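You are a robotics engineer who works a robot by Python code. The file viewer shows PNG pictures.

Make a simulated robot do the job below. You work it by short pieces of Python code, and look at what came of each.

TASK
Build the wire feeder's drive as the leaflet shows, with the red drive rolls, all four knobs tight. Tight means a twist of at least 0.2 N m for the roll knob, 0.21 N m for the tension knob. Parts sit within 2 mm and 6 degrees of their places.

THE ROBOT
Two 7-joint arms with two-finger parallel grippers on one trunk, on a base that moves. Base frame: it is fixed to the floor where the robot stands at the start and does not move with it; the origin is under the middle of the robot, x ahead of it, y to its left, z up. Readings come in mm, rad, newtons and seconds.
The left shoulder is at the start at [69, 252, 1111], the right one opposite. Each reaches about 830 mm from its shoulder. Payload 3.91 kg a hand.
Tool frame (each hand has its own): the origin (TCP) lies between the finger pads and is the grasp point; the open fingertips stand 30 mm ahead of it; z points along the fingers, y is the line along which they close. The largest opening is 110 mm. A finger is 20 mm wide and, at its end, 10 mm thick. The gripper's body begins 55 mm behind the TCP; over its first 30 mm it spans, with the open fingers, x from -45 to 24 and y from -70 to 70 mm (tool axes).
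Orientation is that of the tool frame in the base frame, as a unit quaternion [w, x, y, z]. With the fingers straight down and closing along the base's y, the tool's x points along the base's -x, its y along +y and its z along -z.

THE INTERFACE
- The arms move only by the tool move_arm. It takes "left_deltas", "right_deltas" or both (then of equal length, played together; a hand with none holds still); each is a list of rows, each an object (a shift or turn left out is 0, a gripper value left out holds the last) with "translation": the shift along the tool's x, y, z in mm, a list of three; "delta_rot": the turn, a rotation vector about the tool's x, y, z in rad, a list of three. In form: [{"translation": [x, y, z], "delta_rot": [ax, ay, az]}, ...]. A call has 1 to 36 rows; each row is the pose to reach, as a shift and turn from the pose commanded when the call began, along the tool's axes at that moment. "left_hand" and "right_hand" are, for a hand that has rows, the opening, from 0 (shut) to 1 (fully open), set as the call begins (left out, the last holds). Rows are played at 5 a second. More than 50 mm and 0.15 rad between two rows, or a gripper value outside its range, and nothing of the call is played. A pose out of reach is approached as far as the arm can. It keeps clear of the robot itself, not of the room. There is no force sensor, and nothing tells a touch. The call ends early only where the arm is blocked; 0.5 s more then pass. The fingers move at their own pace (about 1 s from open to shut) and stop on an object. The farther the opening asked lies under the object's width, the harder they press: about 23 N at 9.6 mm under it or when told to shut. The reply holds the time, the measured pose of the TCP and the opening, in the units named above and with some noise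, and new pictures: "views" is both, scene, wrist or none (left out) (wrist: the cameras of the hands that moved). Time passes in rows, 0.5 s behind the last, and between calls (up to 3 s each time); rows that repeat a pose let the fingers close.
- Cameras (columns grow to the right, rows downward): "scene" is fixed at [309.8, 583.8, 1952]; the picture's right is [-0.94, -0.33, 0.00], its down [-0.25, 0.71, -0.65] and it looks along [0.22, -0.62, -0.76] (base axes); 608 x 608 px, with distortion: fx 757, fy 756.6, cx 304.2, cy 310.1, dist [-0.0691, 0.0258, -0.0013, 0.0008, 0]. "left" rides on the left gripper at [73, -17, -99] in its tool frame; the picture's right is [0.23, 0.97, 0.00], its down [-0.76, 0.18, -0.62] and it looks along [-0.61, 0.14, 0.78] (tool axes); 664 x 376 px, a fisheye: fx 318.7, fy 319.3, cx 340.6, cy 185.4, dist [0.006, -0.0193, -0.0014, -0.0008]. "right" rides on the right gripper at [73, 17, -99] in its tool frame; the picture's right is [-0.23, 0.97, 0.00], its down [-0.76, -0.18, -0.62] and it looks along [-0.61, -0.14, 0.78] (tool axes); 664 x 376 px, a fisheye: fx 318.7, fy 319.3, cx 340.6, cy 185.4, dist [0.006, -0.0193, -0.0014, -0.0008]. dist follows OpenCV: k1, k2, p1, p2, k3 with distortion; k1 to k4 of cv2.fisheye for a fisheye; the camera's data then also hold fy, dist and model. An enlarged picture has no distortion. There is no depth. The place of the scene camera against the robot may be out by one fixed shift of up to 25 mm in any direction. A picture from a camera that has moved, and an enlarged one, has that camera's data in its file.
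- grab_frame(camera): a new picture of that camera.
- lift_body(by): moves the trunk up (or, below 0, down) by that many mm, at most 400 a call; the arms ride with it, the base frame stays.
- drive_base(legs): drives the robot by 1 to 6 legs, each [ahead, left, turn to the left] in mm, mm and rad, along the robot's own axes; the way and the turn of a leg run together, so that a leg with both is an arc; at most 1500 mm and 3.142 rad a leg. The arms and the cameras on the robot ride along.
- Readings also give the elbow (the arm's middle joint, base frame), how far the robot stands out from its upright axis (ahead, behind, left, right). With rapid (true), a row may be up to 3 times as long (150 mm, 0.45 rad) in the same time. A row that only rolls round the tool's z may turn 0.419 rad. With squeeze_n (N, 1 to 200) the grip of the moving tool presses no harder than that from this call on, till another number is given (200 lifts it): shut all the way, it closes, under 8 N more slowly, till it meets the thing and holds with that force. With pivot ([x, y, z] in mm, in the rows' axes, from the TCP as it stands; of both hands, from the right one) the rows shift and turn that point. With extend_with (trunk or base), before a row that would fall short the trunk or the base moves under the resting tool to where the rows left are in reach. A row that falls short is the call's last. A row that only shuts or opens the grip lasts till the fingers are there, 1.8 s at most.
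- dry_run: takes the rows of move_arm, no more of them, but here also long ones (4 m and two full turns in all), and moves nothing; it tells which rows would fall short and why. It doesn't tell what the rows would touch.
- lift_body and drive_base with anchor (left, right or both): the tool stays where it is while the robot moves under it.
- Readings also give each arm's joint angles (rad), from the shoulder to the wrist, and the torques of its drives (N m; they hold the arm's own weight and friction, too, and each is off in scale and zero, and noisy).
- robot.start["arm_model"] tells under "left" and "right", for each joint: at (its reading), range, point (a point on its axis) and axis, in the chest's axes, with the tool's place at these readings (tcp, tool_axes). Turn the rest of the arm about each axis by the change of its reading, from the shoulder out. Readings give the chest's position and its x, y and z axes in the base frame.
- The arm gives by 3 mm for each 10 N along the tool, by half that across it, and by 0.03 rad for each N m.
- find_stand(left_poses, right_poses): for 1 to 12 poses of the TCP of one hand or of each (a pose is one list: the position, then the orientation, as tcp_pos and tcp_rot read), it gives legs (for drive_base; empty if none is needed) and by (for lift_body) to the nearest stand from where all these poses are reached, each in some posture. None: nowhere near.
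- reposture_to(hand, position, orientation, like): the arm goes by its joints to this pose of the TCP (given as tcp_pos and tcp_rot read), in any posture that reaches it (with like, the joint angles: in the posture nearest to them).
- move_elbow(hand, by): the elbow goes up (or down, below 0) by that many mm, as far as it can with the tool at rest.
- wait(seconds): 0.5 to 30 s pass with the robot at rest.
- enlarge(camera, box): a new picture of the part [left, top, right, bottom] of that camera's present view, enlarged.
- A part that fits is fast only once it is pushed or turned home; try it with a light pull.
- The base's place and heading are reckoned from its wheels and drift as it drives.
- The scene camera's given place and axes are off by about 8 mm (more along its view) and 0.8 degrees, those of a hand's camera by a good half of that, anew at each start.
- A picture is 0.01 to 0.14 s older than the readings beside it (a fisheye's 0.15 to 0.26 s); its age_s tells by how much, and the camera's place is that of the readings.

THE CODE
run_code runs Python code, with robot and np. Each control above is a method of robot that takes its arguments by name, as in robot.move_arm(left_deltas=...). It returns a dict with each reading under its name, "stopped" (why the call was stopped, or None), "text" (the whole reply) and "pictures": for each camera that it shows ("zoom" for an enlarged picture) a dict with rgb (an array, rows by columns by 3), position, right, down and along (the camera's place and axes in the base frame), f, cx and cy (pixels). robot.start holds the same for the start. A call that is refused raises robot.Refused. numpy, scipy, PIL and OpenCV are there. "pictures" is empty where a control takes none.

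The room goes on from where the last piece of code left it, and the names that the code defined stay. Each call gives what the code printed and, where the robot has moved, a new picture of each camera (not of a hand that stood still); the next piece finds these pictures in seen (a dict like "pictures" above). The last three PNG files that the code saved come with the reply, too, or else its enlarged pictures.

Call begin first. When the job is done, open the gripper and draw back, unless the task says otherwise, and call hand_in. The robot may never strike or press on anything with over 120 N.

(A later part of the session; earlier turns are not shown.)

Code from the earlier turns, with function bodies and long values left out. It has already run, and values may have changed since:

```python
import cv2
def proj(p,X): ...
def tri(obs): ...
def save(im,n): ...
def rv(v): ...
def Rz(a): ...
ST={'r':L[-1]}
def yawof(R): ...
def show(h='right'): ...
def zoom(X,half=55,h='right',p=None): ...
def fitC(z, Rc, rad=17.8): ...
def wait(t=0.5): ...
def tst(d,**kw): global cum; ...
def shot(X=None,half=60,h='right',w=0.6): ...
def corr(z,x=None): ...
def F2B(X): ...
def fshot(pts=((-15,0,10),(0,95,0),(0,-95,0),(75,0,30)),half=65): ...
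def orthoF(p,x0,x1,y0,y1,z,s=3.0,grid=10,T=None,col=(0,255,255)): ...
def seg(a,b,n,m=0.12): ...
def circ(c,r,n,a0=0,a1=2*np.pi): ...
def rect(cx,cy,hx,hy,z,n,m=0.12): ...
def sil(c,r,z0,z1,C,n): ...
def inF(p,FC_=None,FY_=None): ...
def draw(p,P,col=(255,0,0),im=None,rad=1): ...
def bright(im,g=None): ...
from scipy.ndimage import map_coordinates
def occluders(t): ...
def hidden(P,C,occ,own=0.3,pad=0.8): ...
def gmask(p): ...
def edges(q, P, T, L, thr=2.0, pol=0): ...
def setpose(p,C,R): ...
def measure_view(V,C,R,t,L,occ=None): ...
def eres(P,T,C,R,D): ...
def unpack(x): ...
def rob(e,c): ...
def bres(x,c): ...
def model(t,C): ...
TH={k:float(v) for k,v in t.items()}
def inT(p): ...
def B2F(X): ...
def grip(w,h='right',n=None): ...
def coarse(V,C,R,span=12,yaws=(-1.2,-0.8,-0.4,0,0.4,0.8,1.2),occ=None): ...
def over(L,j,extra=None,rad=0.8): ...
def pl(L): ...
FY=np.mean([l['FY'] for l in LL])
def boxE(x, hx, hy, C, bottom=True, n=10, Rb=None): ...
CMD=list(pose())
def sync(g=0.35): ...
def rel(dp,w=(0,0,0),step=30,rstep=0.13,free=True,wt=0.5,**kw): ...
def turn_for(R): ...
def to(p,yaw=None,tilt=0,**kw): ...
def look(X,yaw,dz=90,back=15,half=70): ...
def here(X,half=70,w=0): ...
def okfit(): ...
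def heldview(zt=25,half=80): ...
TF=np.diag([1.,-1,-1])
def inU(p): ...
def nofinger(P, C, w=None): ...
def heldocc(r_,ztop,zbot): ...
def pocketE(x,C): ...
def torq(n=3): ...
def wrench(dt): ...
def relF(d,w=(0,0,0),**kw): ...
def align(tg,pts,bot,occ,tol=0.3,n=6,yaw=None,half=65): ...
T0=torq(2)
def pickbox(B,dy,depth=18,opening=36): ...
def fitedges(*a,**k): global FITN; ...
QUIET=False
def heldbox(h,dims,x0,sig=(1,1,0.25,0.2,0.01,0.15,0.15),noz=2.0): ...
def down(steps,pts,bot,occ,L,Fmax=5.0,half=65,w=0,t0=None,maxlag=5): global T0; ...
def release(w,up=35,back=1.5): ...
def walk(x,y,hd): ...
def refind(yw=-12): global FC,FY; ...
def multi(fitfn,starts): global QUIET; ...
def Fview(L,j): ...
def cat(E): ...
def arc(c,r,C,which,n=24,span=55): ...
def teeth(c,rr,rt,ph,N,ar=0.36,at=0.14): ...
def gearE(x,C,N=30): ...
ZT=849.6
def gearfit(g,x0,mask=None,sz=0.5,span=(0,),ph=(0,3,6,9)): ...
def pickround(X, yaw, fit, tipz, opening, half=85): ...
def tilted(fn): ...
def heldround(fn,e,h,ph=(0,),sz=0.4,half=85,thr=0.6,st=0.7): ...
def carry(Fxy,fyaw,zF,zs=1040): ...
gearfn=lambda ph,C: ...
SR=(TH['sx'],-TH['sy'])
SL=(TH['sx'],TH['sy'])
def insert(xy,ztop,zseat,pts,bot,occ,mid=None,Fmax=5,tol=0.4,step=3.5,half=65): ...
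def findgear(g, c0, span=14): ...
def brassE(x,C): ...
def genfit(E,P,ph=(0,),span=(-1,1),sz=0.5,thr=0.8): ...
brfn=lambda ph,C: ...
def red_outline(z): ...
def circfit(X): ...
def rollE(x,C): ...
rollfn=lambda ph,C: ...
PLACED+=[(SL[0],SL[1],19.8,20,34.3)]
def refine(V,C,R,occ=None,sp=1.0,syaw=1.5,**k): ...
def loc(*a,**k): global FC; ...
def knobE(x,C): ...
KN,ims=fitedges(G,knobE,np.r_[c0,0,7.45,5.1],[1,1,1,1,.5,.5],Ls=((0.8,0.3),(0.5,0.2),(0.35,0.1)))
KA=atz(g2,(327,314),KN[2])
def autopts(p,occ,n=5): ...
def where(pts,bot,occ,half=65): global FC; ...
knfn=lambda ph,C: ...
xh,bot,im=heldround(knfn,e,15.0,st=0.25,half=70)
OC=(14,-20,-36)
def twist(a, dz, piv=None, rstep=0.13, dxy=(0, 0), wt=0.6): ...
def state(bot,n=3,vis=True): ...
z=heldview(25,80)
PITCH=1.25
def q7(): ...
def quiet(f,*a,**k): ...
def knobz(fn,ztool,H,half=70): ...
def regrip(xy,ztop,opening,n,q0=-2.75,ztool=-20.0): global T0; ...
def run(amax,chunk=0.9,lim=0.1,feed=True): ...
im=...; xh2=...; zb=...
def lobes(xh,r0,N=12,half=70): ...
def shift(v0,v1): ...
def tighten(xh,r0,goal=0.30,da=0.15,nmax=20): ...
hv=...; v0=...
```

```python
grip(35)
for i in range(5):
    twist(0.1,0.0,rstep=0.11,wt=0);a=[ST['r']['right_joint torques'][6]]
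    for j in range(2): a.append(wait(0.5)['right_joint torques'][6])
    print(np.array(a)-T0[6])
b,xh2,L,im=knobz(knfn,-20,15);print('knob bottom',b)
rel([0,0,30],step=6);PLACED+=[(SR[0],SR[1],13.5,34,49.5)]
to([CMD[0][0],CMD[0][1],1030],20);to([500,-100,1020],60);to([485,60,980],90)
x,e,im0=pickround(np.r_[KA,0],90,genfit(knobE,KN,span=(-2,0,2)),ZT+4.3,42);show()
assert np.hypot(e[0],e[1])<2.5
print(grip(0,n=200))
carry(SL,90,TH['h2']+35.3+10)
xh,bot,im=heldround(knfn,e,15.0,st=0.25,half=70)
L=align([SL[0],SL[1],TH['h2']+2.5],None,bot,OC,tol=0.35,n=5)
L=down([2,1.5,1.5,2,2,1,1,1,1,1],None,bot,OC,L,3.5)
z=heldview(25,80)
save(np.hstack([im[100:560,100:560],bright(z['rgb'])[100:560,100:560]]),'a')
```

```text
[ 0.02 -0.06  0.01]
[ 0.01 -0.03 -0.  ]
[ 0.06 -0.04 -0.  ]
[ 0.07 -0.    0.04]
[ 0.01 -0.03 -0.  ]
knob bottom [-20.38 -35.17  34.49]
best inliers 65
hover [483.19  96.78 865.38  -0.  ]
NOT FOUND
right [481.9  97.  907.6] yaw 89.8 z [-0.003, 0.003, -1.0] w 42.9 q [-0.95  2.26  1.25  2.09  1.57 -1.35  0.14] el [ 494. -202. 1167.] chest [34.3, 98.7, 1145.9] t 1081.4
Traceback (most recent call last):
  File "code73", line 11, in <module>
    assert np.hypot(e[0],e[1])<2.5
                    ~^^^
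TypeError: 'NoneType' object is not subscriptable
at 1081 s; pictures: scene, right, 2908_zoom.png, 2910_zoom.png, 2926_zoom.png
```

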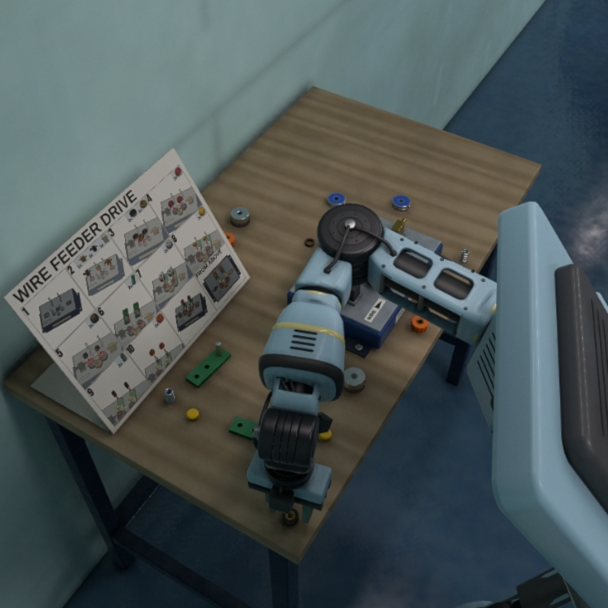

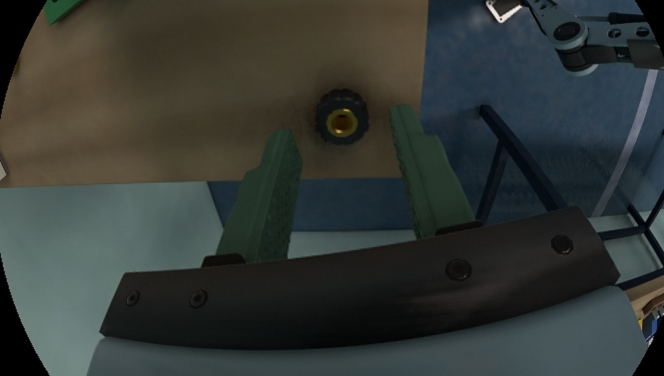

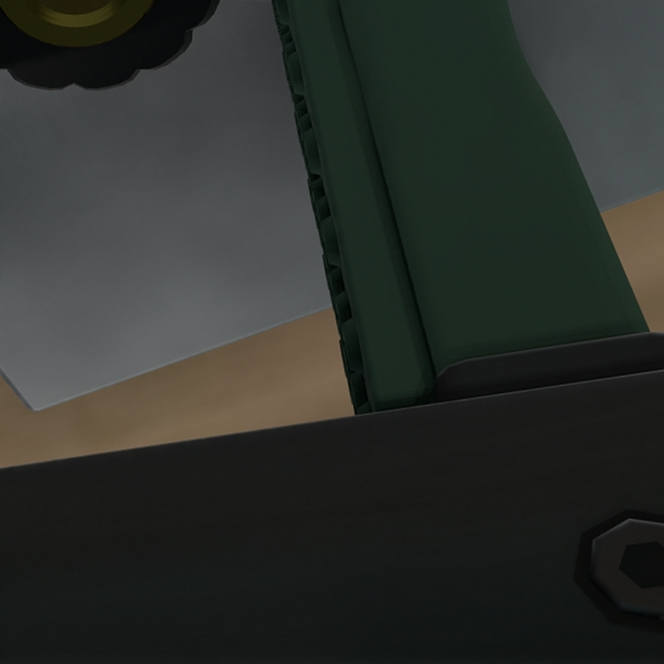

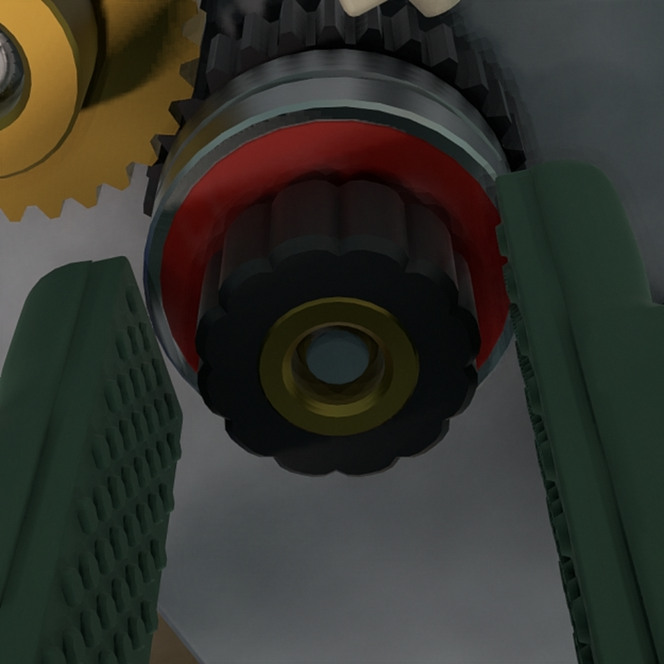

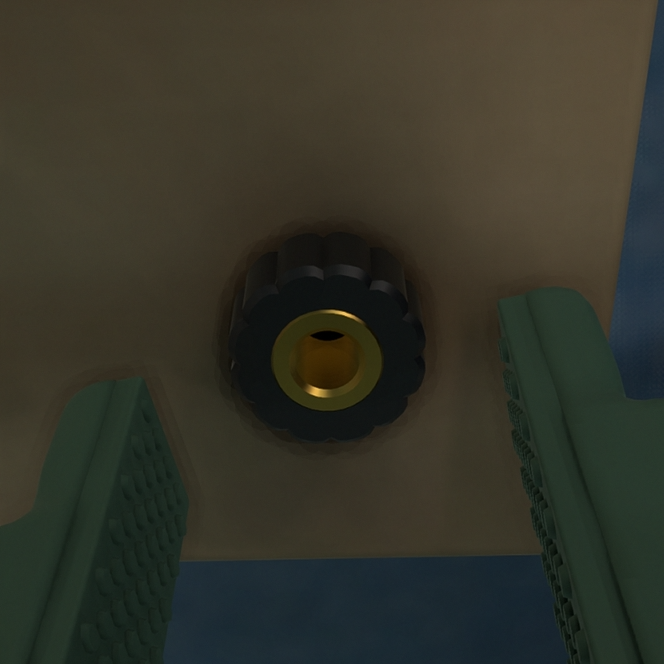

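```python
def multi(fitfn,starts):
    global QUIET,FITN
    best=None
    for s_ in starts:
        o=quiet(fitfn,s_)
        if best is None or FITN>best[0]: best=(FITN,o)
    FITN=best[0];print('best inliers',best[0]);return best[1]
x,e,im0=pickround([483.2,96.8,865.2,0],90,genfit(knobE,KN),ZT+4.3,42);show()
assert np.hypot(e[0],e[1])<2.5
print(grip(0,n=200))
carry(SL,90,TH['h2']+35.3+10)
xh,bot,im=heldround(knfn,e,15.0,st=0.25,half=70)
L=align([SL[0],SL[1],TH['h2']+2.5],None,bot,OC,tol=0.35,n=5)
L=down([2,1.5,1.5,2,2,1,1,1,1,1],None,bot,OC,L,3.5)
z=heldview(25,80)
save(np.hstack([im[100:560,100:560],bright(z['rgb'])[100:560,100:560]]),'a')
```

```text
best inliers 81
hover [483.48  96.57 865.2    0.  ]
best inliers 85
at grasp [482.85  96.79 864.63   0.  ] in upright tool [  0.24  -0.7  -19.75] tcp z 884.3842349315503
right [483.3  96.2 884.1] yaw 90.2 z [0.004, 0.001, -1.0] w 42.9 q [-0.96  2.28  1.19  2.07  1.52 -1.29  0.14] el [ 496. -198. 1162.] chest [34.3, 98.7, 1145.9] t 1087.1
25.6
right [ 483.2 -382.2  997.1] yaw 78.0 z [0.001, -0.004, -1.0] w 25.6 q [-0.75  1.01  1.56  1.94  1.49 -1.91 -1.05] el [ 197. -441. 1087.] chest [32.8, 98.6, 1150.9] t 1098.2
best inliers 87
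held [  0.14   0.04 -19.96   0.    -0.05  -0.05] bottom [  0.15   0.03 -34.96]
 align [-19.55  33.96  59.04] n 311 med 0.044 sd [0.09 0.12 0.13] yaw 89.89
 align [-21.03  34.75  50.19] n 177 med 0.081 sd [0.12 0.13 0.15] yaw 89.84
 align [-20.32  35.14  50.28] n 283 med 0.06 sd [0.09 0.12 0.12] yaw 89.88
 align [-20.33  35.13  50.26] n 218 med 0.07 sd [0.1  0.12 0.13] yaw 89.85
 align [-20.32  35.16  50.28] n 216 med 0.072 sd [0.1  0.12 0.13] yaw 89.85
 down [-18.77  36.03  45.52] lag -2.8 F [-0.09  0.04 -0.1 ] t7 0.00 n 167 w 25.6
 down [-20.44  35.42  46.11] lag -0.7 F [ 0.5  -2.42  0.29] t7 0.00 n 215 w 25.6
 down [-20.5   35.39  45.28] lag -0.0 F [ 0.74 -3.1   0.96] t7 0.01 n 209 w 25.6
 down [-20.48  35.27  43.15] lag -0.1 F [ 1.05 -3.21  0.75] t7 0.01 n 206 w 25.6
 down [-20.46  35.38  41.83] lag 0.6 F [ 1.23 -3.49  0.8 ] t7 0.00 n 201 w 25.6
 down [-20.16  34.88  40.02] lag -0.3 F [ 1.61 -4.01  0.52] t7 0.00 n 203 w 25.1
 down [-20.14  34.88  40.02] lag 0.7 F [ 2.5  -5.83  3.01] t7 -0.00 n 208 w 25.1
 down [-20.17  34.9   40.01] lag 1.7 F [ 3.54 -3.16  5.19] t7 -0.00 n 205 w 25.1
at 1122 s; pictures: scene, right, a.png
```

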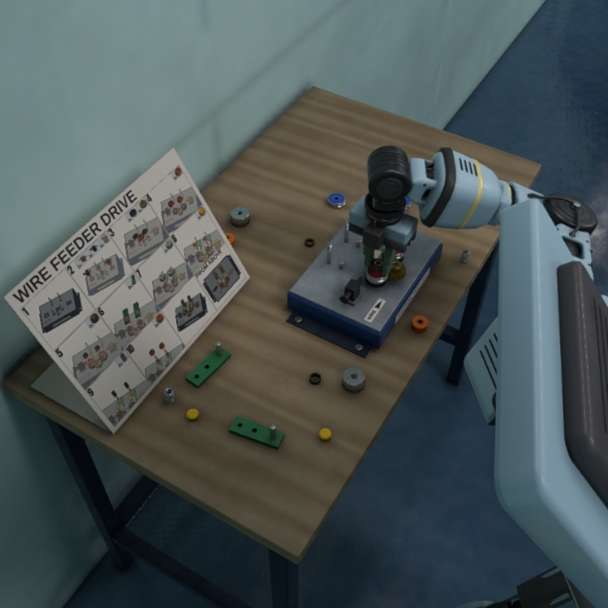

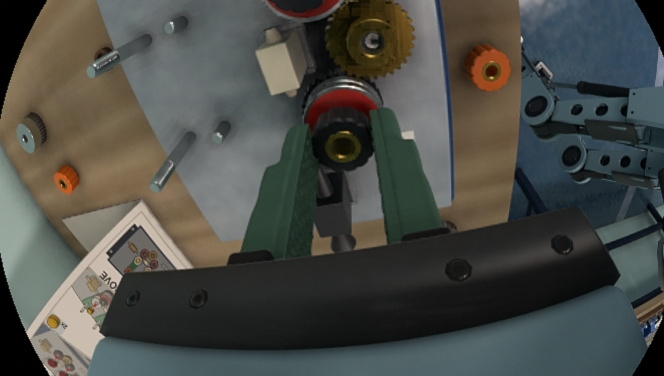

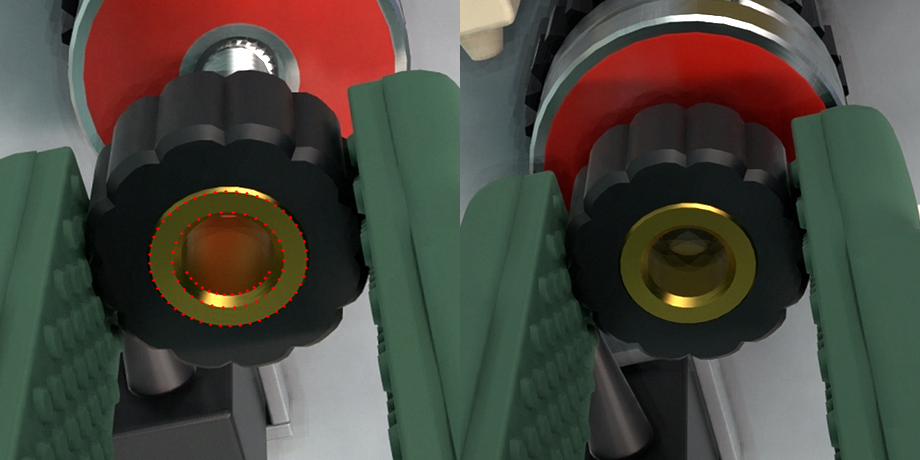

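```python
def run(amax,chunk=0.9,lim=0.17,feed=True):
    tot=0;log=[];pk=0
    while tot<amax-0.02 and q7()<2.72:
        a=min(chunk,amax-tot,2.8-q7());twist(a,a*PITCH/2/np.pi*feed,wt=0);tot+=a
        pk=ST['r']['right_joint torques'][6]-T0[6];dt=torq(1)-T0;F=wrench(dt);log.append('%.1f:%.2f,%.2f/%.0f'%(q7(),pk,dt[6],F[2]))
        if (pk+dt[6])/2>lim: break
    print('  q7:peak,rest/Fz',' '.join(log),'w',ST['r']['right_gripper_width']);return (pk+dt[6])/2
rel([0.4,-0.8,0],step=1,free=False)
run(5.6,chunk=0.7)
rel([0,0,3.5],step=1,free=False);print('pull',wrench(torq(2)-T0));b,xh2,L,im=knobz(knfn,-20,15);print('knob bottom',b);zb=b[2]
rel([0,0,-1.8],step=1,free=False)
assert zb<39.9
for k in range(6):
    print('grip',regrip(SL,zb+15,35,200 if zb<35.8 else 15))
    t7=run(5.6,chunk=0.93 if zb>36.0 else 0.35,lim=0.16);b,xh2,L,im=knobz(knfn,-20,15);print('knob bottom',b,'in tool',xh2[:3],L['n']);zb=b[2]
    if t7>0.16: break
save(im[100:560,100:560],'a')
```

```text
q7:peak,rest/Fz -0.4:0.10,0.11/6 0.3:0.10,0.05/5 1.0:0.11,0.03/7 1.7:0.06,0.10/6 2.4:0.07,0.13/4 2.8:0.06,0.01/6 w 25.3
pull [-1.62 -3.53 -1.14]
knob bottom [-20.74  34.77  38.69]
grip 26.3
  q7:peak,rest/Fz -1.8:0.04,-0.06/-0 -0.9:0.06,0.04/-1 0.0:0.00,0.09/1 1.0:0.06,0.04/1 1.9:0.03,-0.06/-1 2.8:-0.01,-0.06/-0 w 26.3
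knob bottom [-20.57  34.93  37.86] in tool [ -0.21  -0.   -19.83] 234
grip 25.7
  q7:peak,rest/Fz -1.8:0.07,0.07/-1 -0.9:0.07,0.03/-1 0.0:0.08,0.03/-0 1.0:0.07,-0.02/-1 1.9:0.04,0.02/0 2.8:0.08,0.05/-0 w 25.6
knob bottom [-20.52  34.85  36.69] in tool [ -0.18  -0.03 -20.68] 237
grip 26.0
  q7:peak,rest/Fz -1.8:0.07,0.02/-1 -0.9:-0.08,-0.06/-1 0.0:0.05,0.04/-2 1.0:0.07,-0.00/0 1.9:0.08,0.07/-1 2.8:0.11,0.02/1 w 26.0
knob bottom [-20.56  34.87  35.58] in tool [ -0.26  -0.04 -20.11] 225
grip 25.8
  q7:peak,rest/Fz -2.4:0.07,-0.01/-0 -2.1:0.08,-0.04/-0 -1.7:0.05,0.06/-1 -1.4:0.07,0.01/1 -1.0:0.09,0.05/-1 -0.7:0.03,-0.02/1 -0.3:0.05,-0.01/2 0.0:0.07,-0.06/2 0.4:0.06,-0.07/3 0.7:0.05,0.01/2 1.1:0.06,-0.02/2 1.4:0.09,0.07/2 1.8:0.20,0.16/3 w 25.3
knob bottom [-20.42  34.68  34.76] in tool [ -0.41  -0.02 -20.34] 163
at 1242 s; pictures: scene, right, a.png
```

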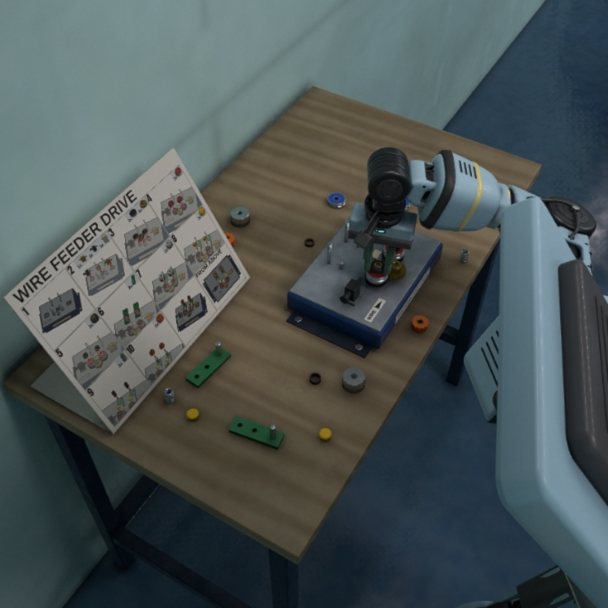

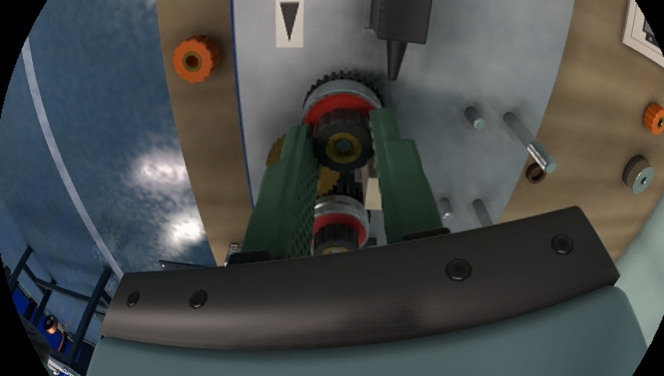

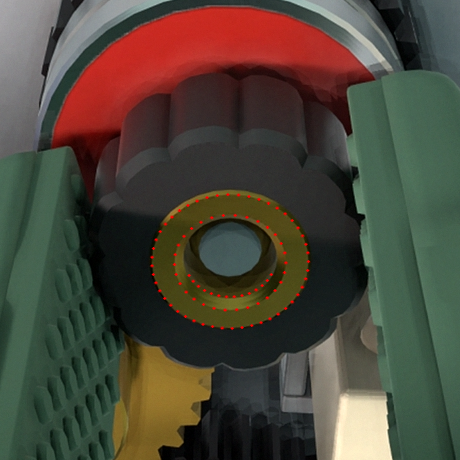

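```python
def tighten(xh,r0,goal=0.42,da=0.1,nmax=20,need=2):
    v0,hv=lobes(xh,r0);low=0;hit=0;pks=[]
    for i in range(nmax):
        if q7()>2.85: print('end of stroke');break
        twist(da,da*PITCH/2/np.pi,rstep=0.11,wt=0);pk=ST['r']['right_joint torques'][6]-T0[6];dt=torq(1)-T0
        v,hv=lobes(xh,r0);s_=shift(v0,v);v0=v;pks.append(pk)
        print(' q7 %.2f peak %.2f after %.2f slip %.1f'%(q7(),pk,dt[6],s_),'F',wrench(dt),'w',ST['r']['right_gripper_width'])
        hit+=pk>goal
        if hit>=need: break
        low=low+1 if abs(s_)>0.6*np.degrees(da) else 0
        if low>=5: print('slipping');break
    return max(pks),hv
print('grip',regrip(SL,zb+15,35,200,q0=-1.0))
pk,hv=tighten(xh2,13.2)
b,xh2,L,im=knobz(knfn,-20,15);print('knob bottom',b)
save(im[100:560,100:560],'a')
```

```text
grip 26.0
 q7 -0.90 peak 0.23 after 0.16 slip 0.0 F [ 0.21 -0.14  0.17] w 26.0
 q7 -0.79 peak -0.03 after 0.05 slip 5.0 F [ 2.47  1.09 -3.01] w 26.0
 q7 -0.69 peak 0.24 after 0.20 slip 4.5 F [ 1.85 -1.25 -4.24] w 25.5
 q7 -0.60 peak 0.29 after 0.14 slip 0.5 F [ 0.26 -2.5  -5.33] w 25.5
 q7 -0.50 peak 0.26 after 0.18 slip 0.0 F [-1.64  0.77 -5.48] w 25.5
 q7 -0.40 peak 0.31 after 0.16 slip 0.5 F [-1.23  1.01 -6.49] w 25.5
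 q7 -0.30 peak 0.32 after 0.18 slip 0.5 F [-1.29  0.94 -6.18] w 25.5
 q7 -0.21 peak 0.34 after 0.22 slip 0.5 F [-1.15  0.78 -6.18] w 25.5
 q7 -0.10 peak 0.29 after 0.27 slip 0.5 F [-0.87 -0.49 -2.83] w 25.5
 q7 -0.01 peak 0.42 after 0.40 slip 1.0 F [ 1.39 -2.72 -3.7 ] w 25.5
 q7 0.10 peak 0.46 after 0.28 slip 1.0 F [ 0.9  -2.86 -2.99] w 25.5
knob bottom [-20.22  34.77  34.63]
at 1263 s; pictures: scene, right, a.png
```

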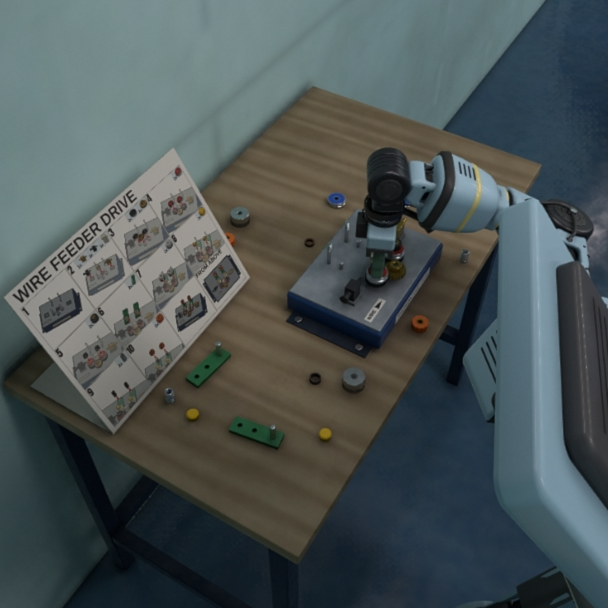

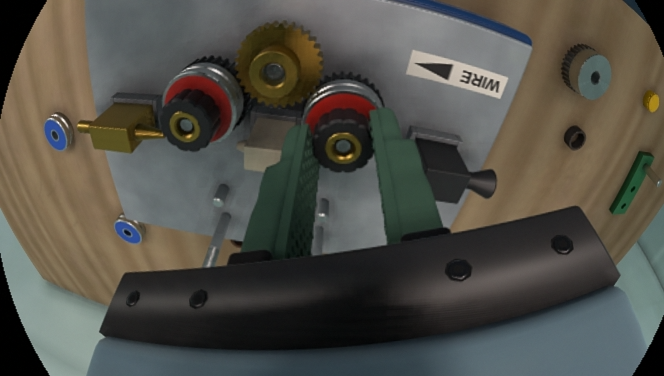

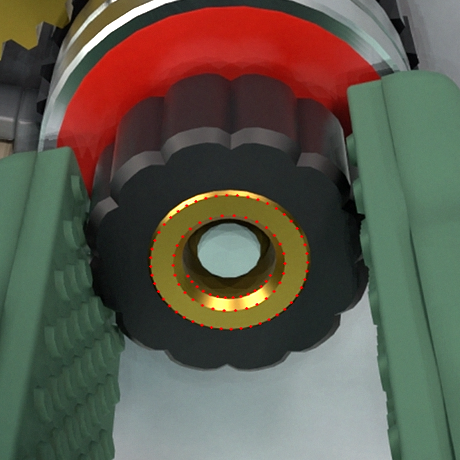

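```python
grip(35);rel([0,0,30],step=6);PLACED+=[(SL[0],SL[1],13.5,34,49.5)]
to([CMD[0][0],CMD[0][1],1030]);to([540,-100,1020],0);grip(80)
G=[look([592,-28,858],0,dz=95,back=10,half=105),look([592,-28,858],90,dz=95,back=10,half=105)];show()
save(np.hstack([bright(g['rgb']) for g in G]),'a')
```

```text
right [590.7 -38.6 954.5] yaw 90.3 z [-0.003, -0.0, -1.0] w 79.8 q [-0.78  1.92  1.22  1.89  1.66 -1.49 -0.41] el [ 443. -306. 1164.] chest [35.3, 99.2, 1141.7] t 1277.7
at 1278 s; pictures: scene, right, a.png
```

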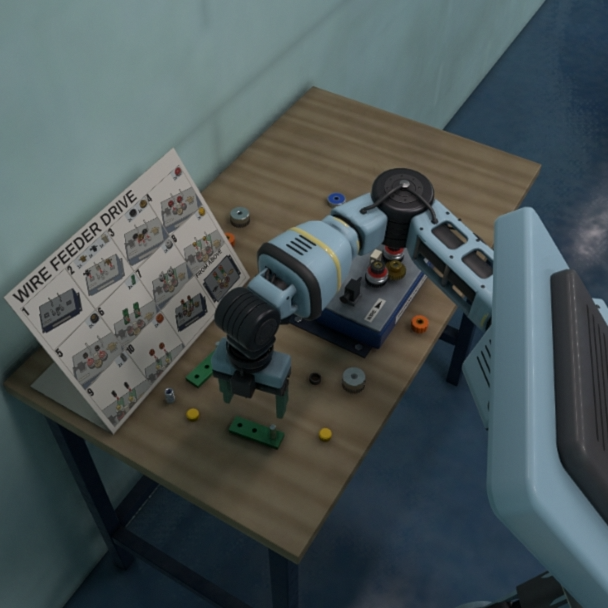

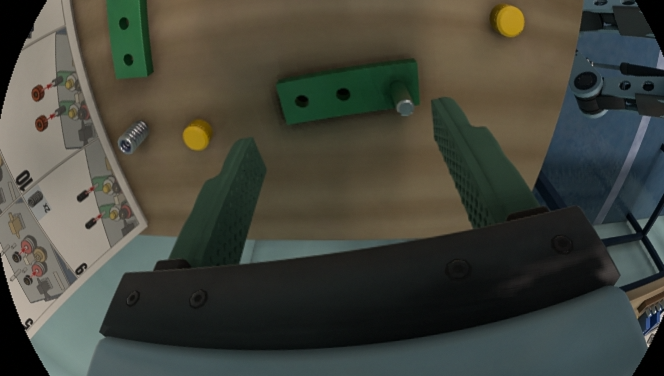

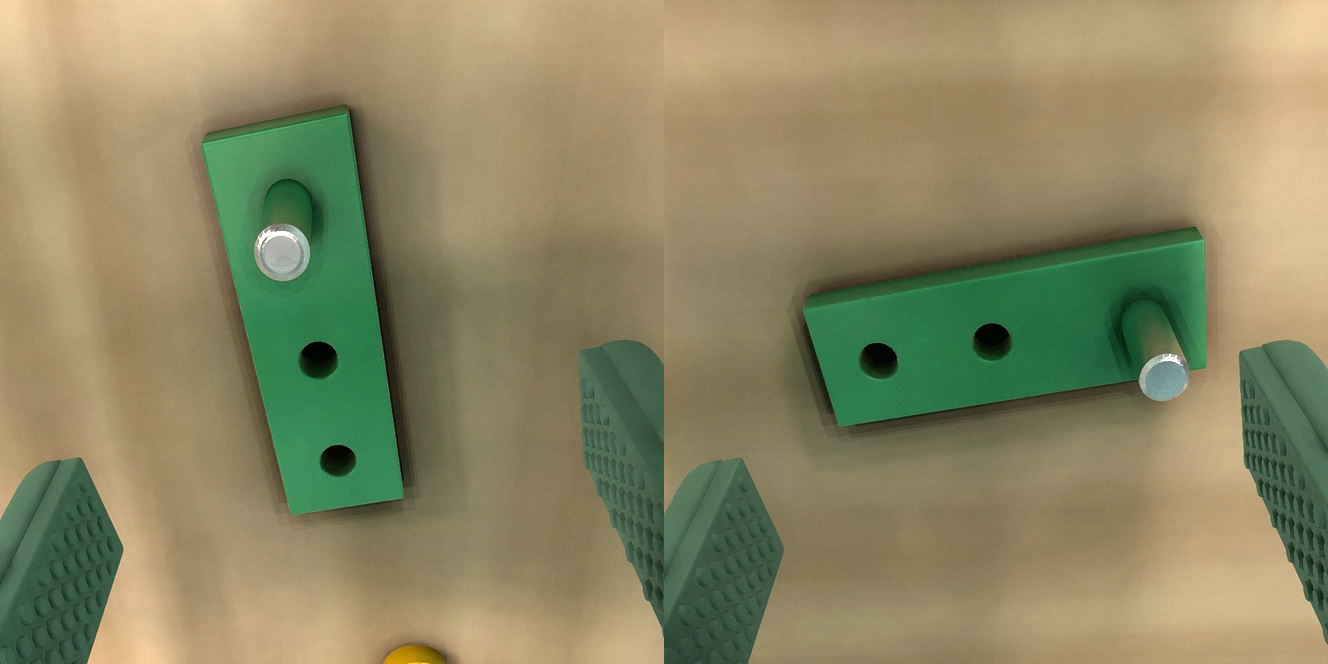

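```python
h1_,_=tri([(G[0],(318,360)),(G[1],(329,342))]);h2_,_=tri([(G[0],(338,460)),(G[1],(215,360))]);pt_,_=tri([(G[0],(282,255)),(G[1],(499,380))])
cs=np.array([tri([(G[0],a_),(G[1],b_)])[0] for a_,b_ in [((202,144),(541,239)),((349,111),(543,368)),((403,498),(175,426)),((290,515),(140,309))]]);print(h1_,h2_,pt_,cs)
ya=np.degrees(np.arctan2(*(h2_-h1_)[[1,0]]));loc_=lambda X:(X-h1_)@Rz(np.radians(ya));print(ya,loc_(h2_),loc_(pt_),loc_(cs))
def armE(x,C):
    # origin: pivot hole on top face. 4:hole pitch 5:r1 6:r2 7:x0 8:x1 9:half width 10:pin x 11:pin height 12: tip r
    R=Rz(np.radians(x[3]));c=np.array(x[:3]);Cl=R.T@(C-c)
    P,T=cat([circ((0,0,0),x[5],24),circ((x[4],0,0),x[6],24),circ((x[10],0,x[11]),x[12],16)]+rect((x[7]+x[8])/2,0,(x[8]-x[7])/2,x[9],0,14,0.06)+sil((x[10],0),4.95,2,x[11]-2,Cl,8))
    return P@R.T+c,T@R.T
l=loc_(cs)
AR,ims=fitedges(G,armE,np.r_[h1_,ya,loc_(h2_)[0],4.3,4.3,l[:2,0].mean(),l[2:,0].mean(),np.abs(l[:,1]).mean(),loc_(pt_)[0],loc_(pt_)[2],3.9],[1,1,1,1,1,.5,.5,1,1,1,1,1,.5],Ls=((0.8,0.3),(0.5,0.2),(0.35,0.1)))
save(np.hstack([ims[0][80:540,150:470],ims[1][80:540,100:600]]),'a')
```

```text
[591.36 -31.08 860.8 ] [618.14 -32.41 859.98] [558.07 -29.21 892.81] [[542.97 -42.94 860.54]
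 [544.2  -13.66 860.31]
 [632.52 -18.61 860.43]
 [630.6  -47.89 860.86]]
-2.8468255490129835 [26.8   0.   -0.82] [-33.35   0.21  32.  ] [[-47.75 -14.25  -0.26]
 [-47.97  15.05  -0.5 ]
 [ 40.48  14.5   -0.38]
 [ 40.02 -14.85   0.06]]
fit [591.63 -31.17 860.56  -3.04  26.52   4.4    4.39 -48.    40.22  14.73 -33.8   33.25   4.15] sd [0.31 0.29 0.63 0.06 0.12 0.04 0.04 0.17 0.15 0.06 0.14 0.22 0.06] in 242/262 med 0.034 shift [-0.25 -0.19  0.36  0.21  0.21 -0.32]
at 1278 s; pictures: a.png
```

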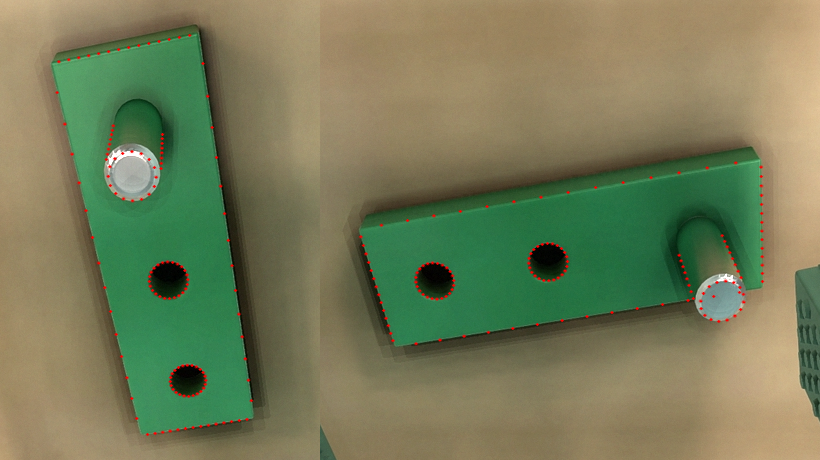

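```python
AR[4:]*=1.008;AR[2]=859.4
armfit=genfit(armE,AR,sz=0.6)
def pickarm(X):
    u=lambda x:np.array([np.cos(np.radians(x[3])),np.sin(np.radians(x[3])),0])
    X=np.array(X,float);c=X[:3]-9*u(X)
    to(c+[0,0,85],X[3]);grip(46)
    to(c+[0,0,50],X[3],step=10)
    g=here(X[:3],110);x,ims=armfit(g,X);print('hover',x)
    if FITN<60: print('NOT FOUND');return None,None,ims[0]
    c=x[:3]-9*u(x);to([c[0],c[1],ZT+32.2],x[3],step=4)
    g=here(x[:3],120);x,ims=armfit(g,x)
    e=TF@g['tool'][1].T@(x[:3]-g['tool'][0]);print('at grasp',x,'in upright tool',e,'tcp z',g['tool'][0][2],'dyaw',x[3]-yawof(g['tool'][1]))
    return x,e,ims[0]
def heldarm(e):
    hv=inU(heldview(-e[2],125))
    fn=tilted(lambda ph,C:armE(np.r_[0,0,0,ph,AR[4:]],C))
    x,ims=multi(lambda s_:fitedges([hv],fn,[e[0]+s_,0,e[2],180,0,0],[1,1,0.5,1,1,1],vsig=0.001,Ls=((1.0,0.3),(0.6,0.2),(0.35,0.1)),thr=0.6,mask=nofinger),(-0.8,0,0.8))
    R=rv([np.radians(x[4]),np.radians(x[5]),0])@Rz(np.radians(x[3]))
    b1=x[:3]+R@[0,0,-9.9];b2=x[:3]+R@[AR[4],0,-9.9];print('held',x,b1,b2)
    return x,b1,b2,ims[0]
x,e,im0=pickarm(AR[:4]);show()
assert abs(e[1])<2 and abs(e[0]+9)<3
print(grip(0))
carry((TH['pvx']-9,-TH['sy']),0,TH['hst']+32.3+10,zs=1050)
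xh,b1,b2,im=heldarm(e)
def heldocc(r_,ztop,zbot):
    c=B2F(CMD[0])
    if r_<0:
        u=Rz(np.radians(-FY))@(-CMD[1][:,0])
        return [(c[0]+u[0]*k_,c[1]+u[1]*k_,17,c[2]+zbot,c[2]+ztop) for k_ in (-27,-10,7,24,38)]+[(c[0]-25*u[0],c[1]-25*u[1],5,c[2]+ztop,c[2]+ztop+34)]
    return [(c[0],c[1],r_,c[2]+zbot,c[2]+ztop)]
OC=(-1,-22,-33)
L=where(None,b2,OC);pl(L);print(L['b'],len(L['V']))
save(np.hstack([im0[:,120:560],im[:,120:560],over(L,0)[:,100:560].repeat(2,0)[:664]]),'a')
```

```text
best inliers 104
hover [592.04 -30.38 859.31  -3.01]
best inliers 94
at grasp [592.14 -31.08 859.12  -2.9 ] in upright tool [ -9.71   0.3  -24.14] tcp z 883.2662826726067 dyaw 0.06129115754041026
right [582.8 -30.3 882.1] yaw -3.0 z [-0.002, -0.004, -1.0] w 46.2 q [-0.88  1.96  1.11  1.9   1.57 -1.31  1.27] el [ 451. -299. 1154.] chest [35.5, 98.2, 1143.2] t 1286.4
29.2
right [ 532.5 -463.4 1000.3] yaw -11.7 z [0.004, 0.002, -1.0] w 29.2 q [-0.76  1.14  1.6   1.53  1.41 -1.89  0.22] el [ 240. -438. 1100.] chest [35.6, 98.1, 1143.2] t 1297.5
best inliers 83
held [ -9.7   -0.04 -24.35 179.98  -0.64  -0.02] [ -9.7   -0.15 -34.25] [-36.43  -0.14 -34.26]
loc tcpF [ 44.89 -35.41  96.95] n 205 / 252 med 0.061 sd [0.19 0.11 0.17] FC [ 495.6  -420.17  903.96] FY -12.00
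[ 81.44 -35.07  62.82] 6
at 1298 s; pictures: scene, right, a.png
```

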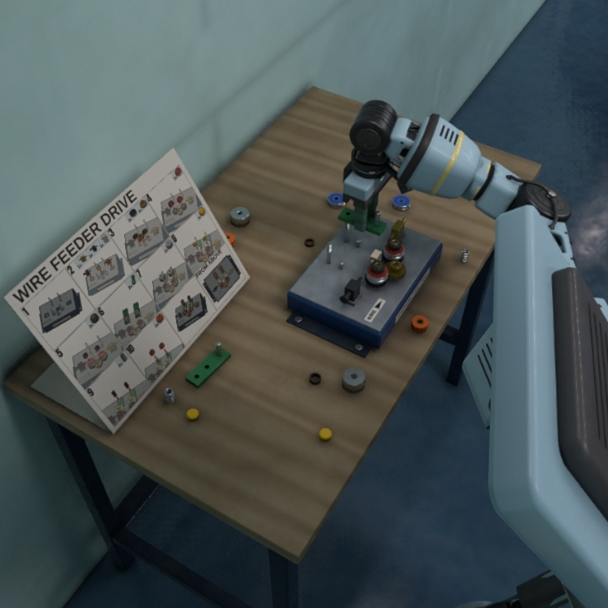

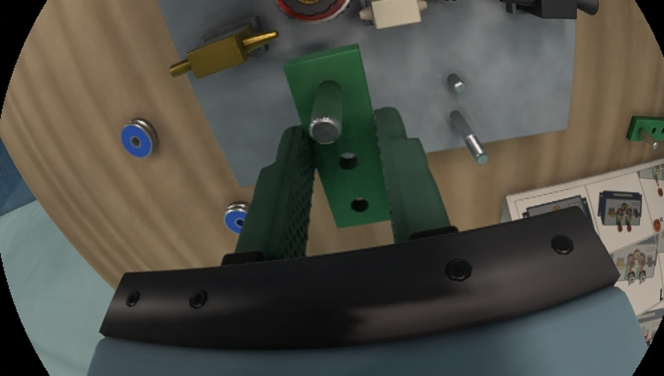

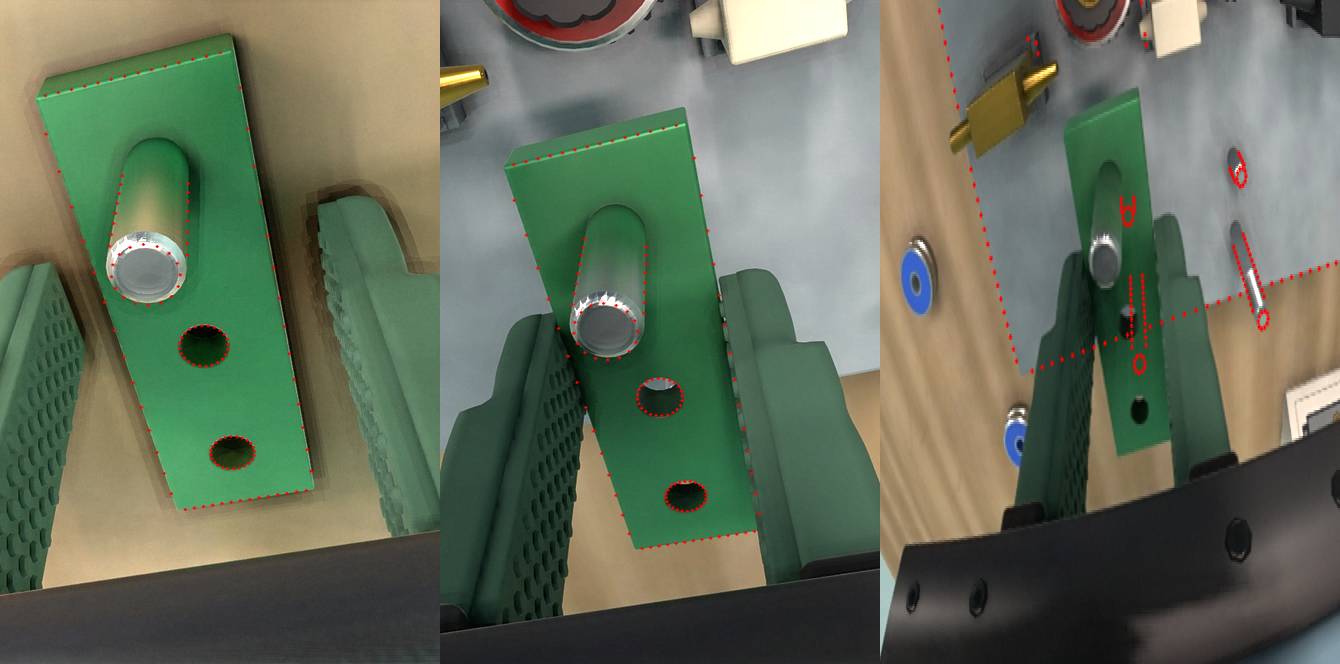

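```python
def putarm(y):
    L=align([TH['stx'],y,TH['hst']+2.5],None,b2,OC,tol=0.4,n=4,yaw=0)
    L=down([2,1.5,1.5,2,4,5,5,5,5,5],None,b2,OC,L,4)
    if L['F'][2]>4: return L
    t0=T0;print(' pivot hole at',L['pt']+L['Rt']@TF@b1)
    return down([2,1.5,1.5,2,3,3,3,2,1.5,1,1,1,1,1,1],None,b2,OC,L,5,t0=t0)
L=putarm(-TH['sy'])
z=heldview(25,125);save(bright(z['rgb']),'a')
```

```text
align [ 81.44 -35.07  62.81] n 205 med 0.06 sd [0.19 0.11 0.17] yaw 0.25
 align [ 81.11 -34.55  56.26] n 200 med 0.059 sd [0.18 0.1  0.17] yaw -0.28
 down [ 81.28 -34.63  53.62] lag -0.6 F [ 0.05 -0.07 -0.22] t7 -0.01 n 197 w 29.2
 down [ 80.67 -34.41  52.76] lag 0.0 F [2.31 0.24 1.29] t7 0.01 n 205 w 29.2
 down [ 80.9  -33.98  51.08] lag -0.2 F [ 1.75 -0.93 -0.16] t7 -0.02 n 209 w 29.2
 down [ 80.97 -33.97  48.73] lag -0.5 F [-0.01 -0.07 -0.25] t7 0.00 n 201 w 29.2
 down [ 81.1  -34.37  44.34] lag -0.9 F [-0.02 -0.1  -0.49] t7 -0.01 n 203 w 29.2
 down [ 81.36 -34.49  39.3 ] lag -1.0 F [-0.01 -0.03 -0.58] t7 -0.00 n 198 w 29.2
 down [ 81.07 -34.02  34.49] lag -0.8 F [-0.06 -0.   -0.56] t7 0.01 n 192 w 29.2
 down [ 81.32 -33.78  32.36] lag 2.1 F [-0.57 -0.66  3.95] t7 -0.05 n 195 w 29.2
 down [ 81.62 -34.34  24.39] lag -0.9 F [ 3.1  -0.41 -0.49] t7 0.00 n 182 w 29.2
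 down [ 81.9  -34.26  19.28] lag -1.0 F [ 0.59 -0.35 -0.67] t7 -0.03 n 155 w 29.2
 pivot hole at [ 55.17 -34.15  19.21]
 down [ 81.52 -34.38  17.47] lag -0.8 F [-0.12  0.06 -0.94] t7 0.00 n 158 w 29.2
 down [ 81.46 -34.1   16.15] lag -0.6 F [ 3.71 -1.43 -0.84] t7 -0.05 n 157 w 29.2
 down [ 81.45 -34.35  14.63] lag -0.6 F [ 3.09 -0.33 -0.25] t7 0.00 n 140 w 29.2
 down [ 81.51 -34.12  13.63] lag 0.4 F [3.11 0.04 1.55] t7 0.02 n 138 w 29.2
 down [ 81.44 -34.33  12.06] lag 1.8 F [ 3.69 -2.46  3.45] t7 -0.04 n 118 w 29.2
 down [ 81.39 -34.31   8.7 ] lag 1.4 F [ 3.25 -0.03  2.58] t7 0.00 n 121 w 29.2
 down [ 81.52 -34.42   5.02] lag 0.8 F [ 4.32 -0.17  1.97] t7 0.03 n 111 w 29.2
 down [ 81.27 -34.36   3.4 ] lag 1.1 F [ 5.79 -2.33  2.94] t7 -0.04 n 106 w 29.2
 down [ 81.27 -34.33   2.95] lag 2.2 F [ 5.32 -2.56  5.35] t7 -0.02 n 95 w 29.2
at 1348 s; pictures: scene, right, a.png
```

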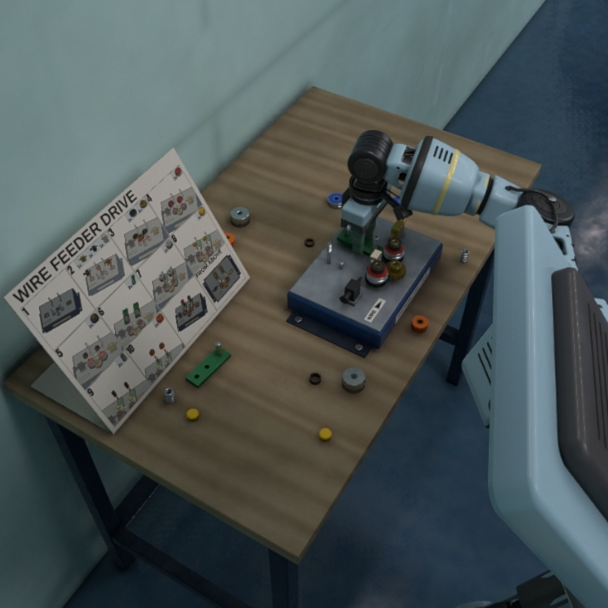

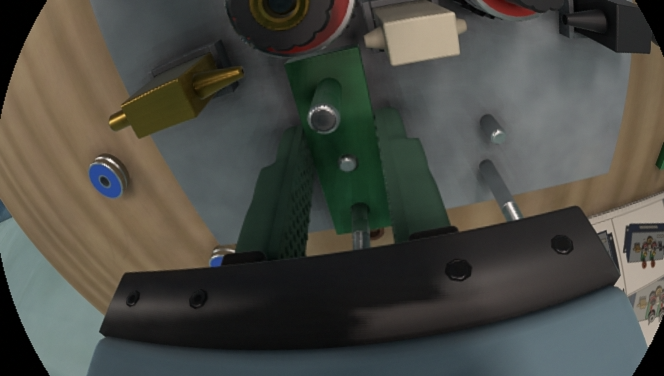

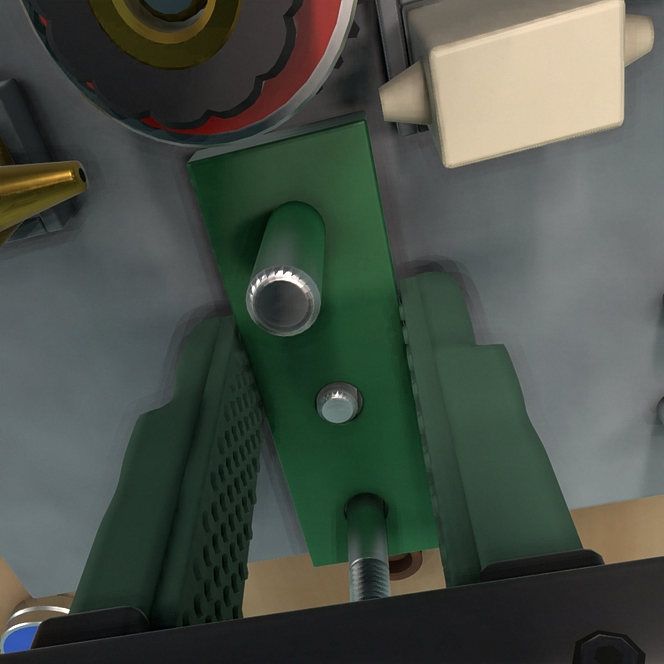

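```python
def armF(L,j,y,starts):
    fn=tilted(lambda ph,C:armE(np.r_[0,0,0,ph,AR[4:]/1.004],C))
    return multi(lambda s_:fitedges([Fview(L,j)],fn,[TH['pvx'],y,s_[0],0,0,s_[1]],[.5,.5,1.5,1,1,2],vsig=0.001,Ls=((1.0,0.3),(0.6,0.2),(0.35,0.1)),thr=0.6),starts)
def locwide(X,half,occ=None):
    L=where(None,np.zeros(3),occ);L['V'].append(zoom(F2B(X),half,p=corr(L['V'][0])));return L
L=locwide([45,-35,15],125,OC)
x,ims=armF(L,-1,-TH['sy'],[(z_,t_) for z_ in (11,13,15) for t_ in (0,-3,-6)]);print(x)
relF([0.5,0,1.5],step=1,free=False);grip(42);wait(1)
L=locwide([45,-35,15],125,OC)
x,ims2=armF(L,-1,-TH['sy'],[(z_,t_) for z_ in (11,13,15) for t_ in (0,-3,-6)]);print(x)
save(np.hstack([ims[0][:,120:560],ims2[0][:,120:560]]),'a')
```

```text
best inliers 80
[ 54.47 -34.41  13.35  -0.2   -0.2   -6.06]
best inliers 84
[ 54.02 -34.27  13.84  -0.4    0.04  -5.61]
at 1352 s; pictures: scene, right, a.png
```

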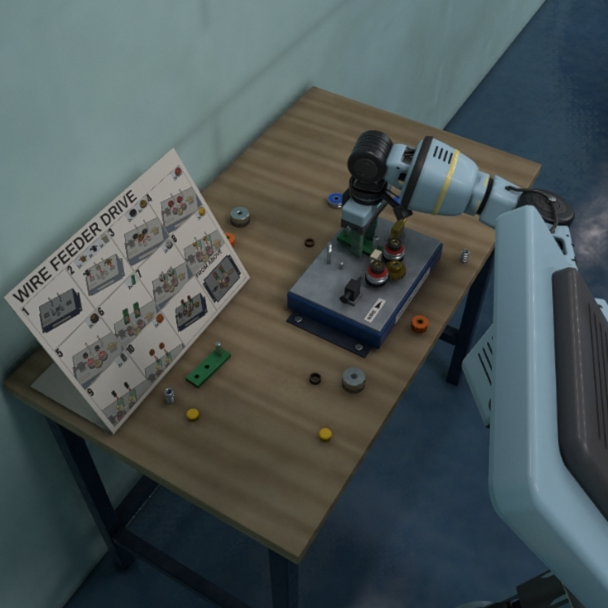

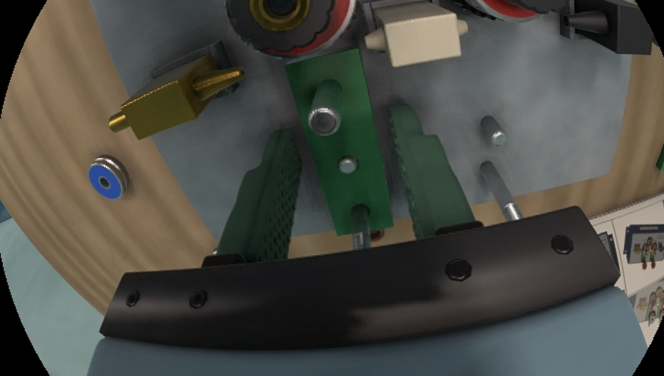

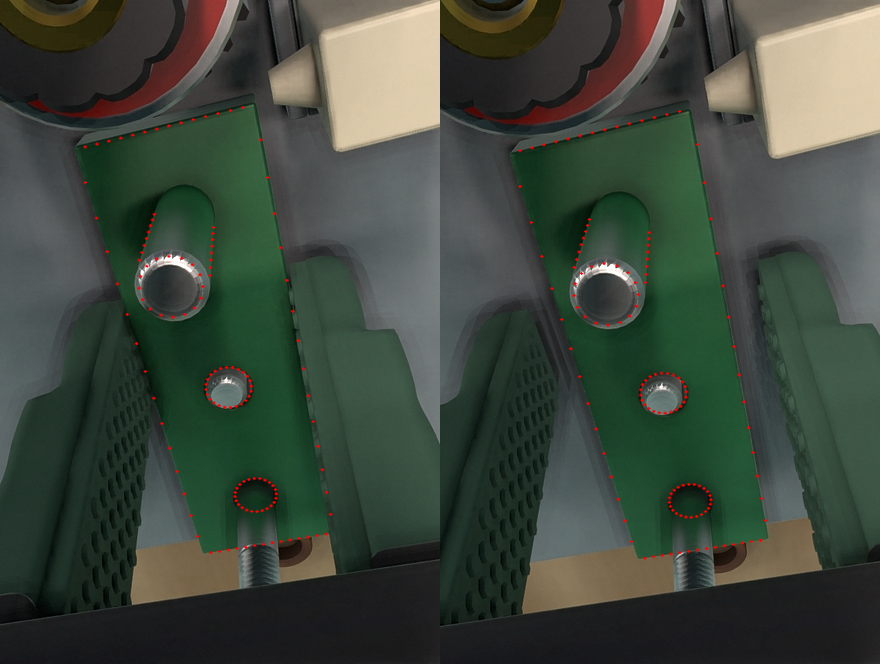

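```python
rel([0,0,55],step=8);grip(13)
def toF(X,fyaw=None,**k): return to(F2B(X),None if fyaw is None else FY+fyaw,**k)
toF([86,-TH['sy'],90],0,step=10)
tip=np.array([0,0,-30.])
L=align([86,-TH['sy'],57],None,tip,None,tol=0.6,n=3)
relF([0,0,-34],step=4,free=False);L=where(None,tip,None);print(L['b'])
L=down([2,2,1.5,1.5,1.5,1.5,1.5,1.5,1.5,1,1,1,1,1],None,tip,None,L,7)
z=heldview(30,125);save(bright(z['rgb'])[:500],'a')
```

```text
align [ 83.85 -34.72  59.92] n 207 med 0.052 sd [0.12 0.08 0.18] yaw -0.32
 align [ 87.16 -36.25  57.47] n 96 med 0.085 sd [0.17 0.15 0.35] yaw -0.33
 align [ 85.48 -33.68  55.98] n 203 med 0.046 sd [0.1  0.07 0.16] yaw -0.36
[ 85.73 -33.43  23.45]
 down [ 85.72 -33.48  21.41] lag -0.0 F [-0.01 -0.   -0.16] t7 -0.00 n 148 w 13.3
 down [ 85.69 -33.48  18.94] lag -0.5 F [ 0.13  0.02 -0.02] t7 0.01 n 148 w 13.3
 down [ 85.49 -32.84  17.34] lag -0.6 F [ 0.16  0.1  -0.13] t7 -0.01 n 137 w 13.3
 down [ 85.38 -32.84  16.28] lag -0.2 F [ 0.04 -0.05 -0.1 ] t7 0.03 n 150 w 13.3
 down [ 85.4  -32.82  15.29] lag 0.3 F [ 0.01 -0.04 -0.11] t7 0.00 n 143 w 13.3
 down [ 85.53 -32.79  13.36] lag -0.1 F [ 0.04 -0.04  0.07] t7 0.02 n 134 w 13.3
 down [ 84.65 -33.32  12.39] lag 0.4 F [ 0.09  0.02 -0.29] t7 -0.00 n 136 w 13.3
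 down [ 85.45 -32.85  11.38] lag 0.9 F [ 0.34 -0.44  2.38] t7 -0.00 n 134 w 13.3
 down [ 85.47 -32.82  11.45] lag 2.5 F [-0.19 -1.41  7.07] t7 0.00 n 134 w 13.3
at 1383 s; pictures: scene, right, a.png
```

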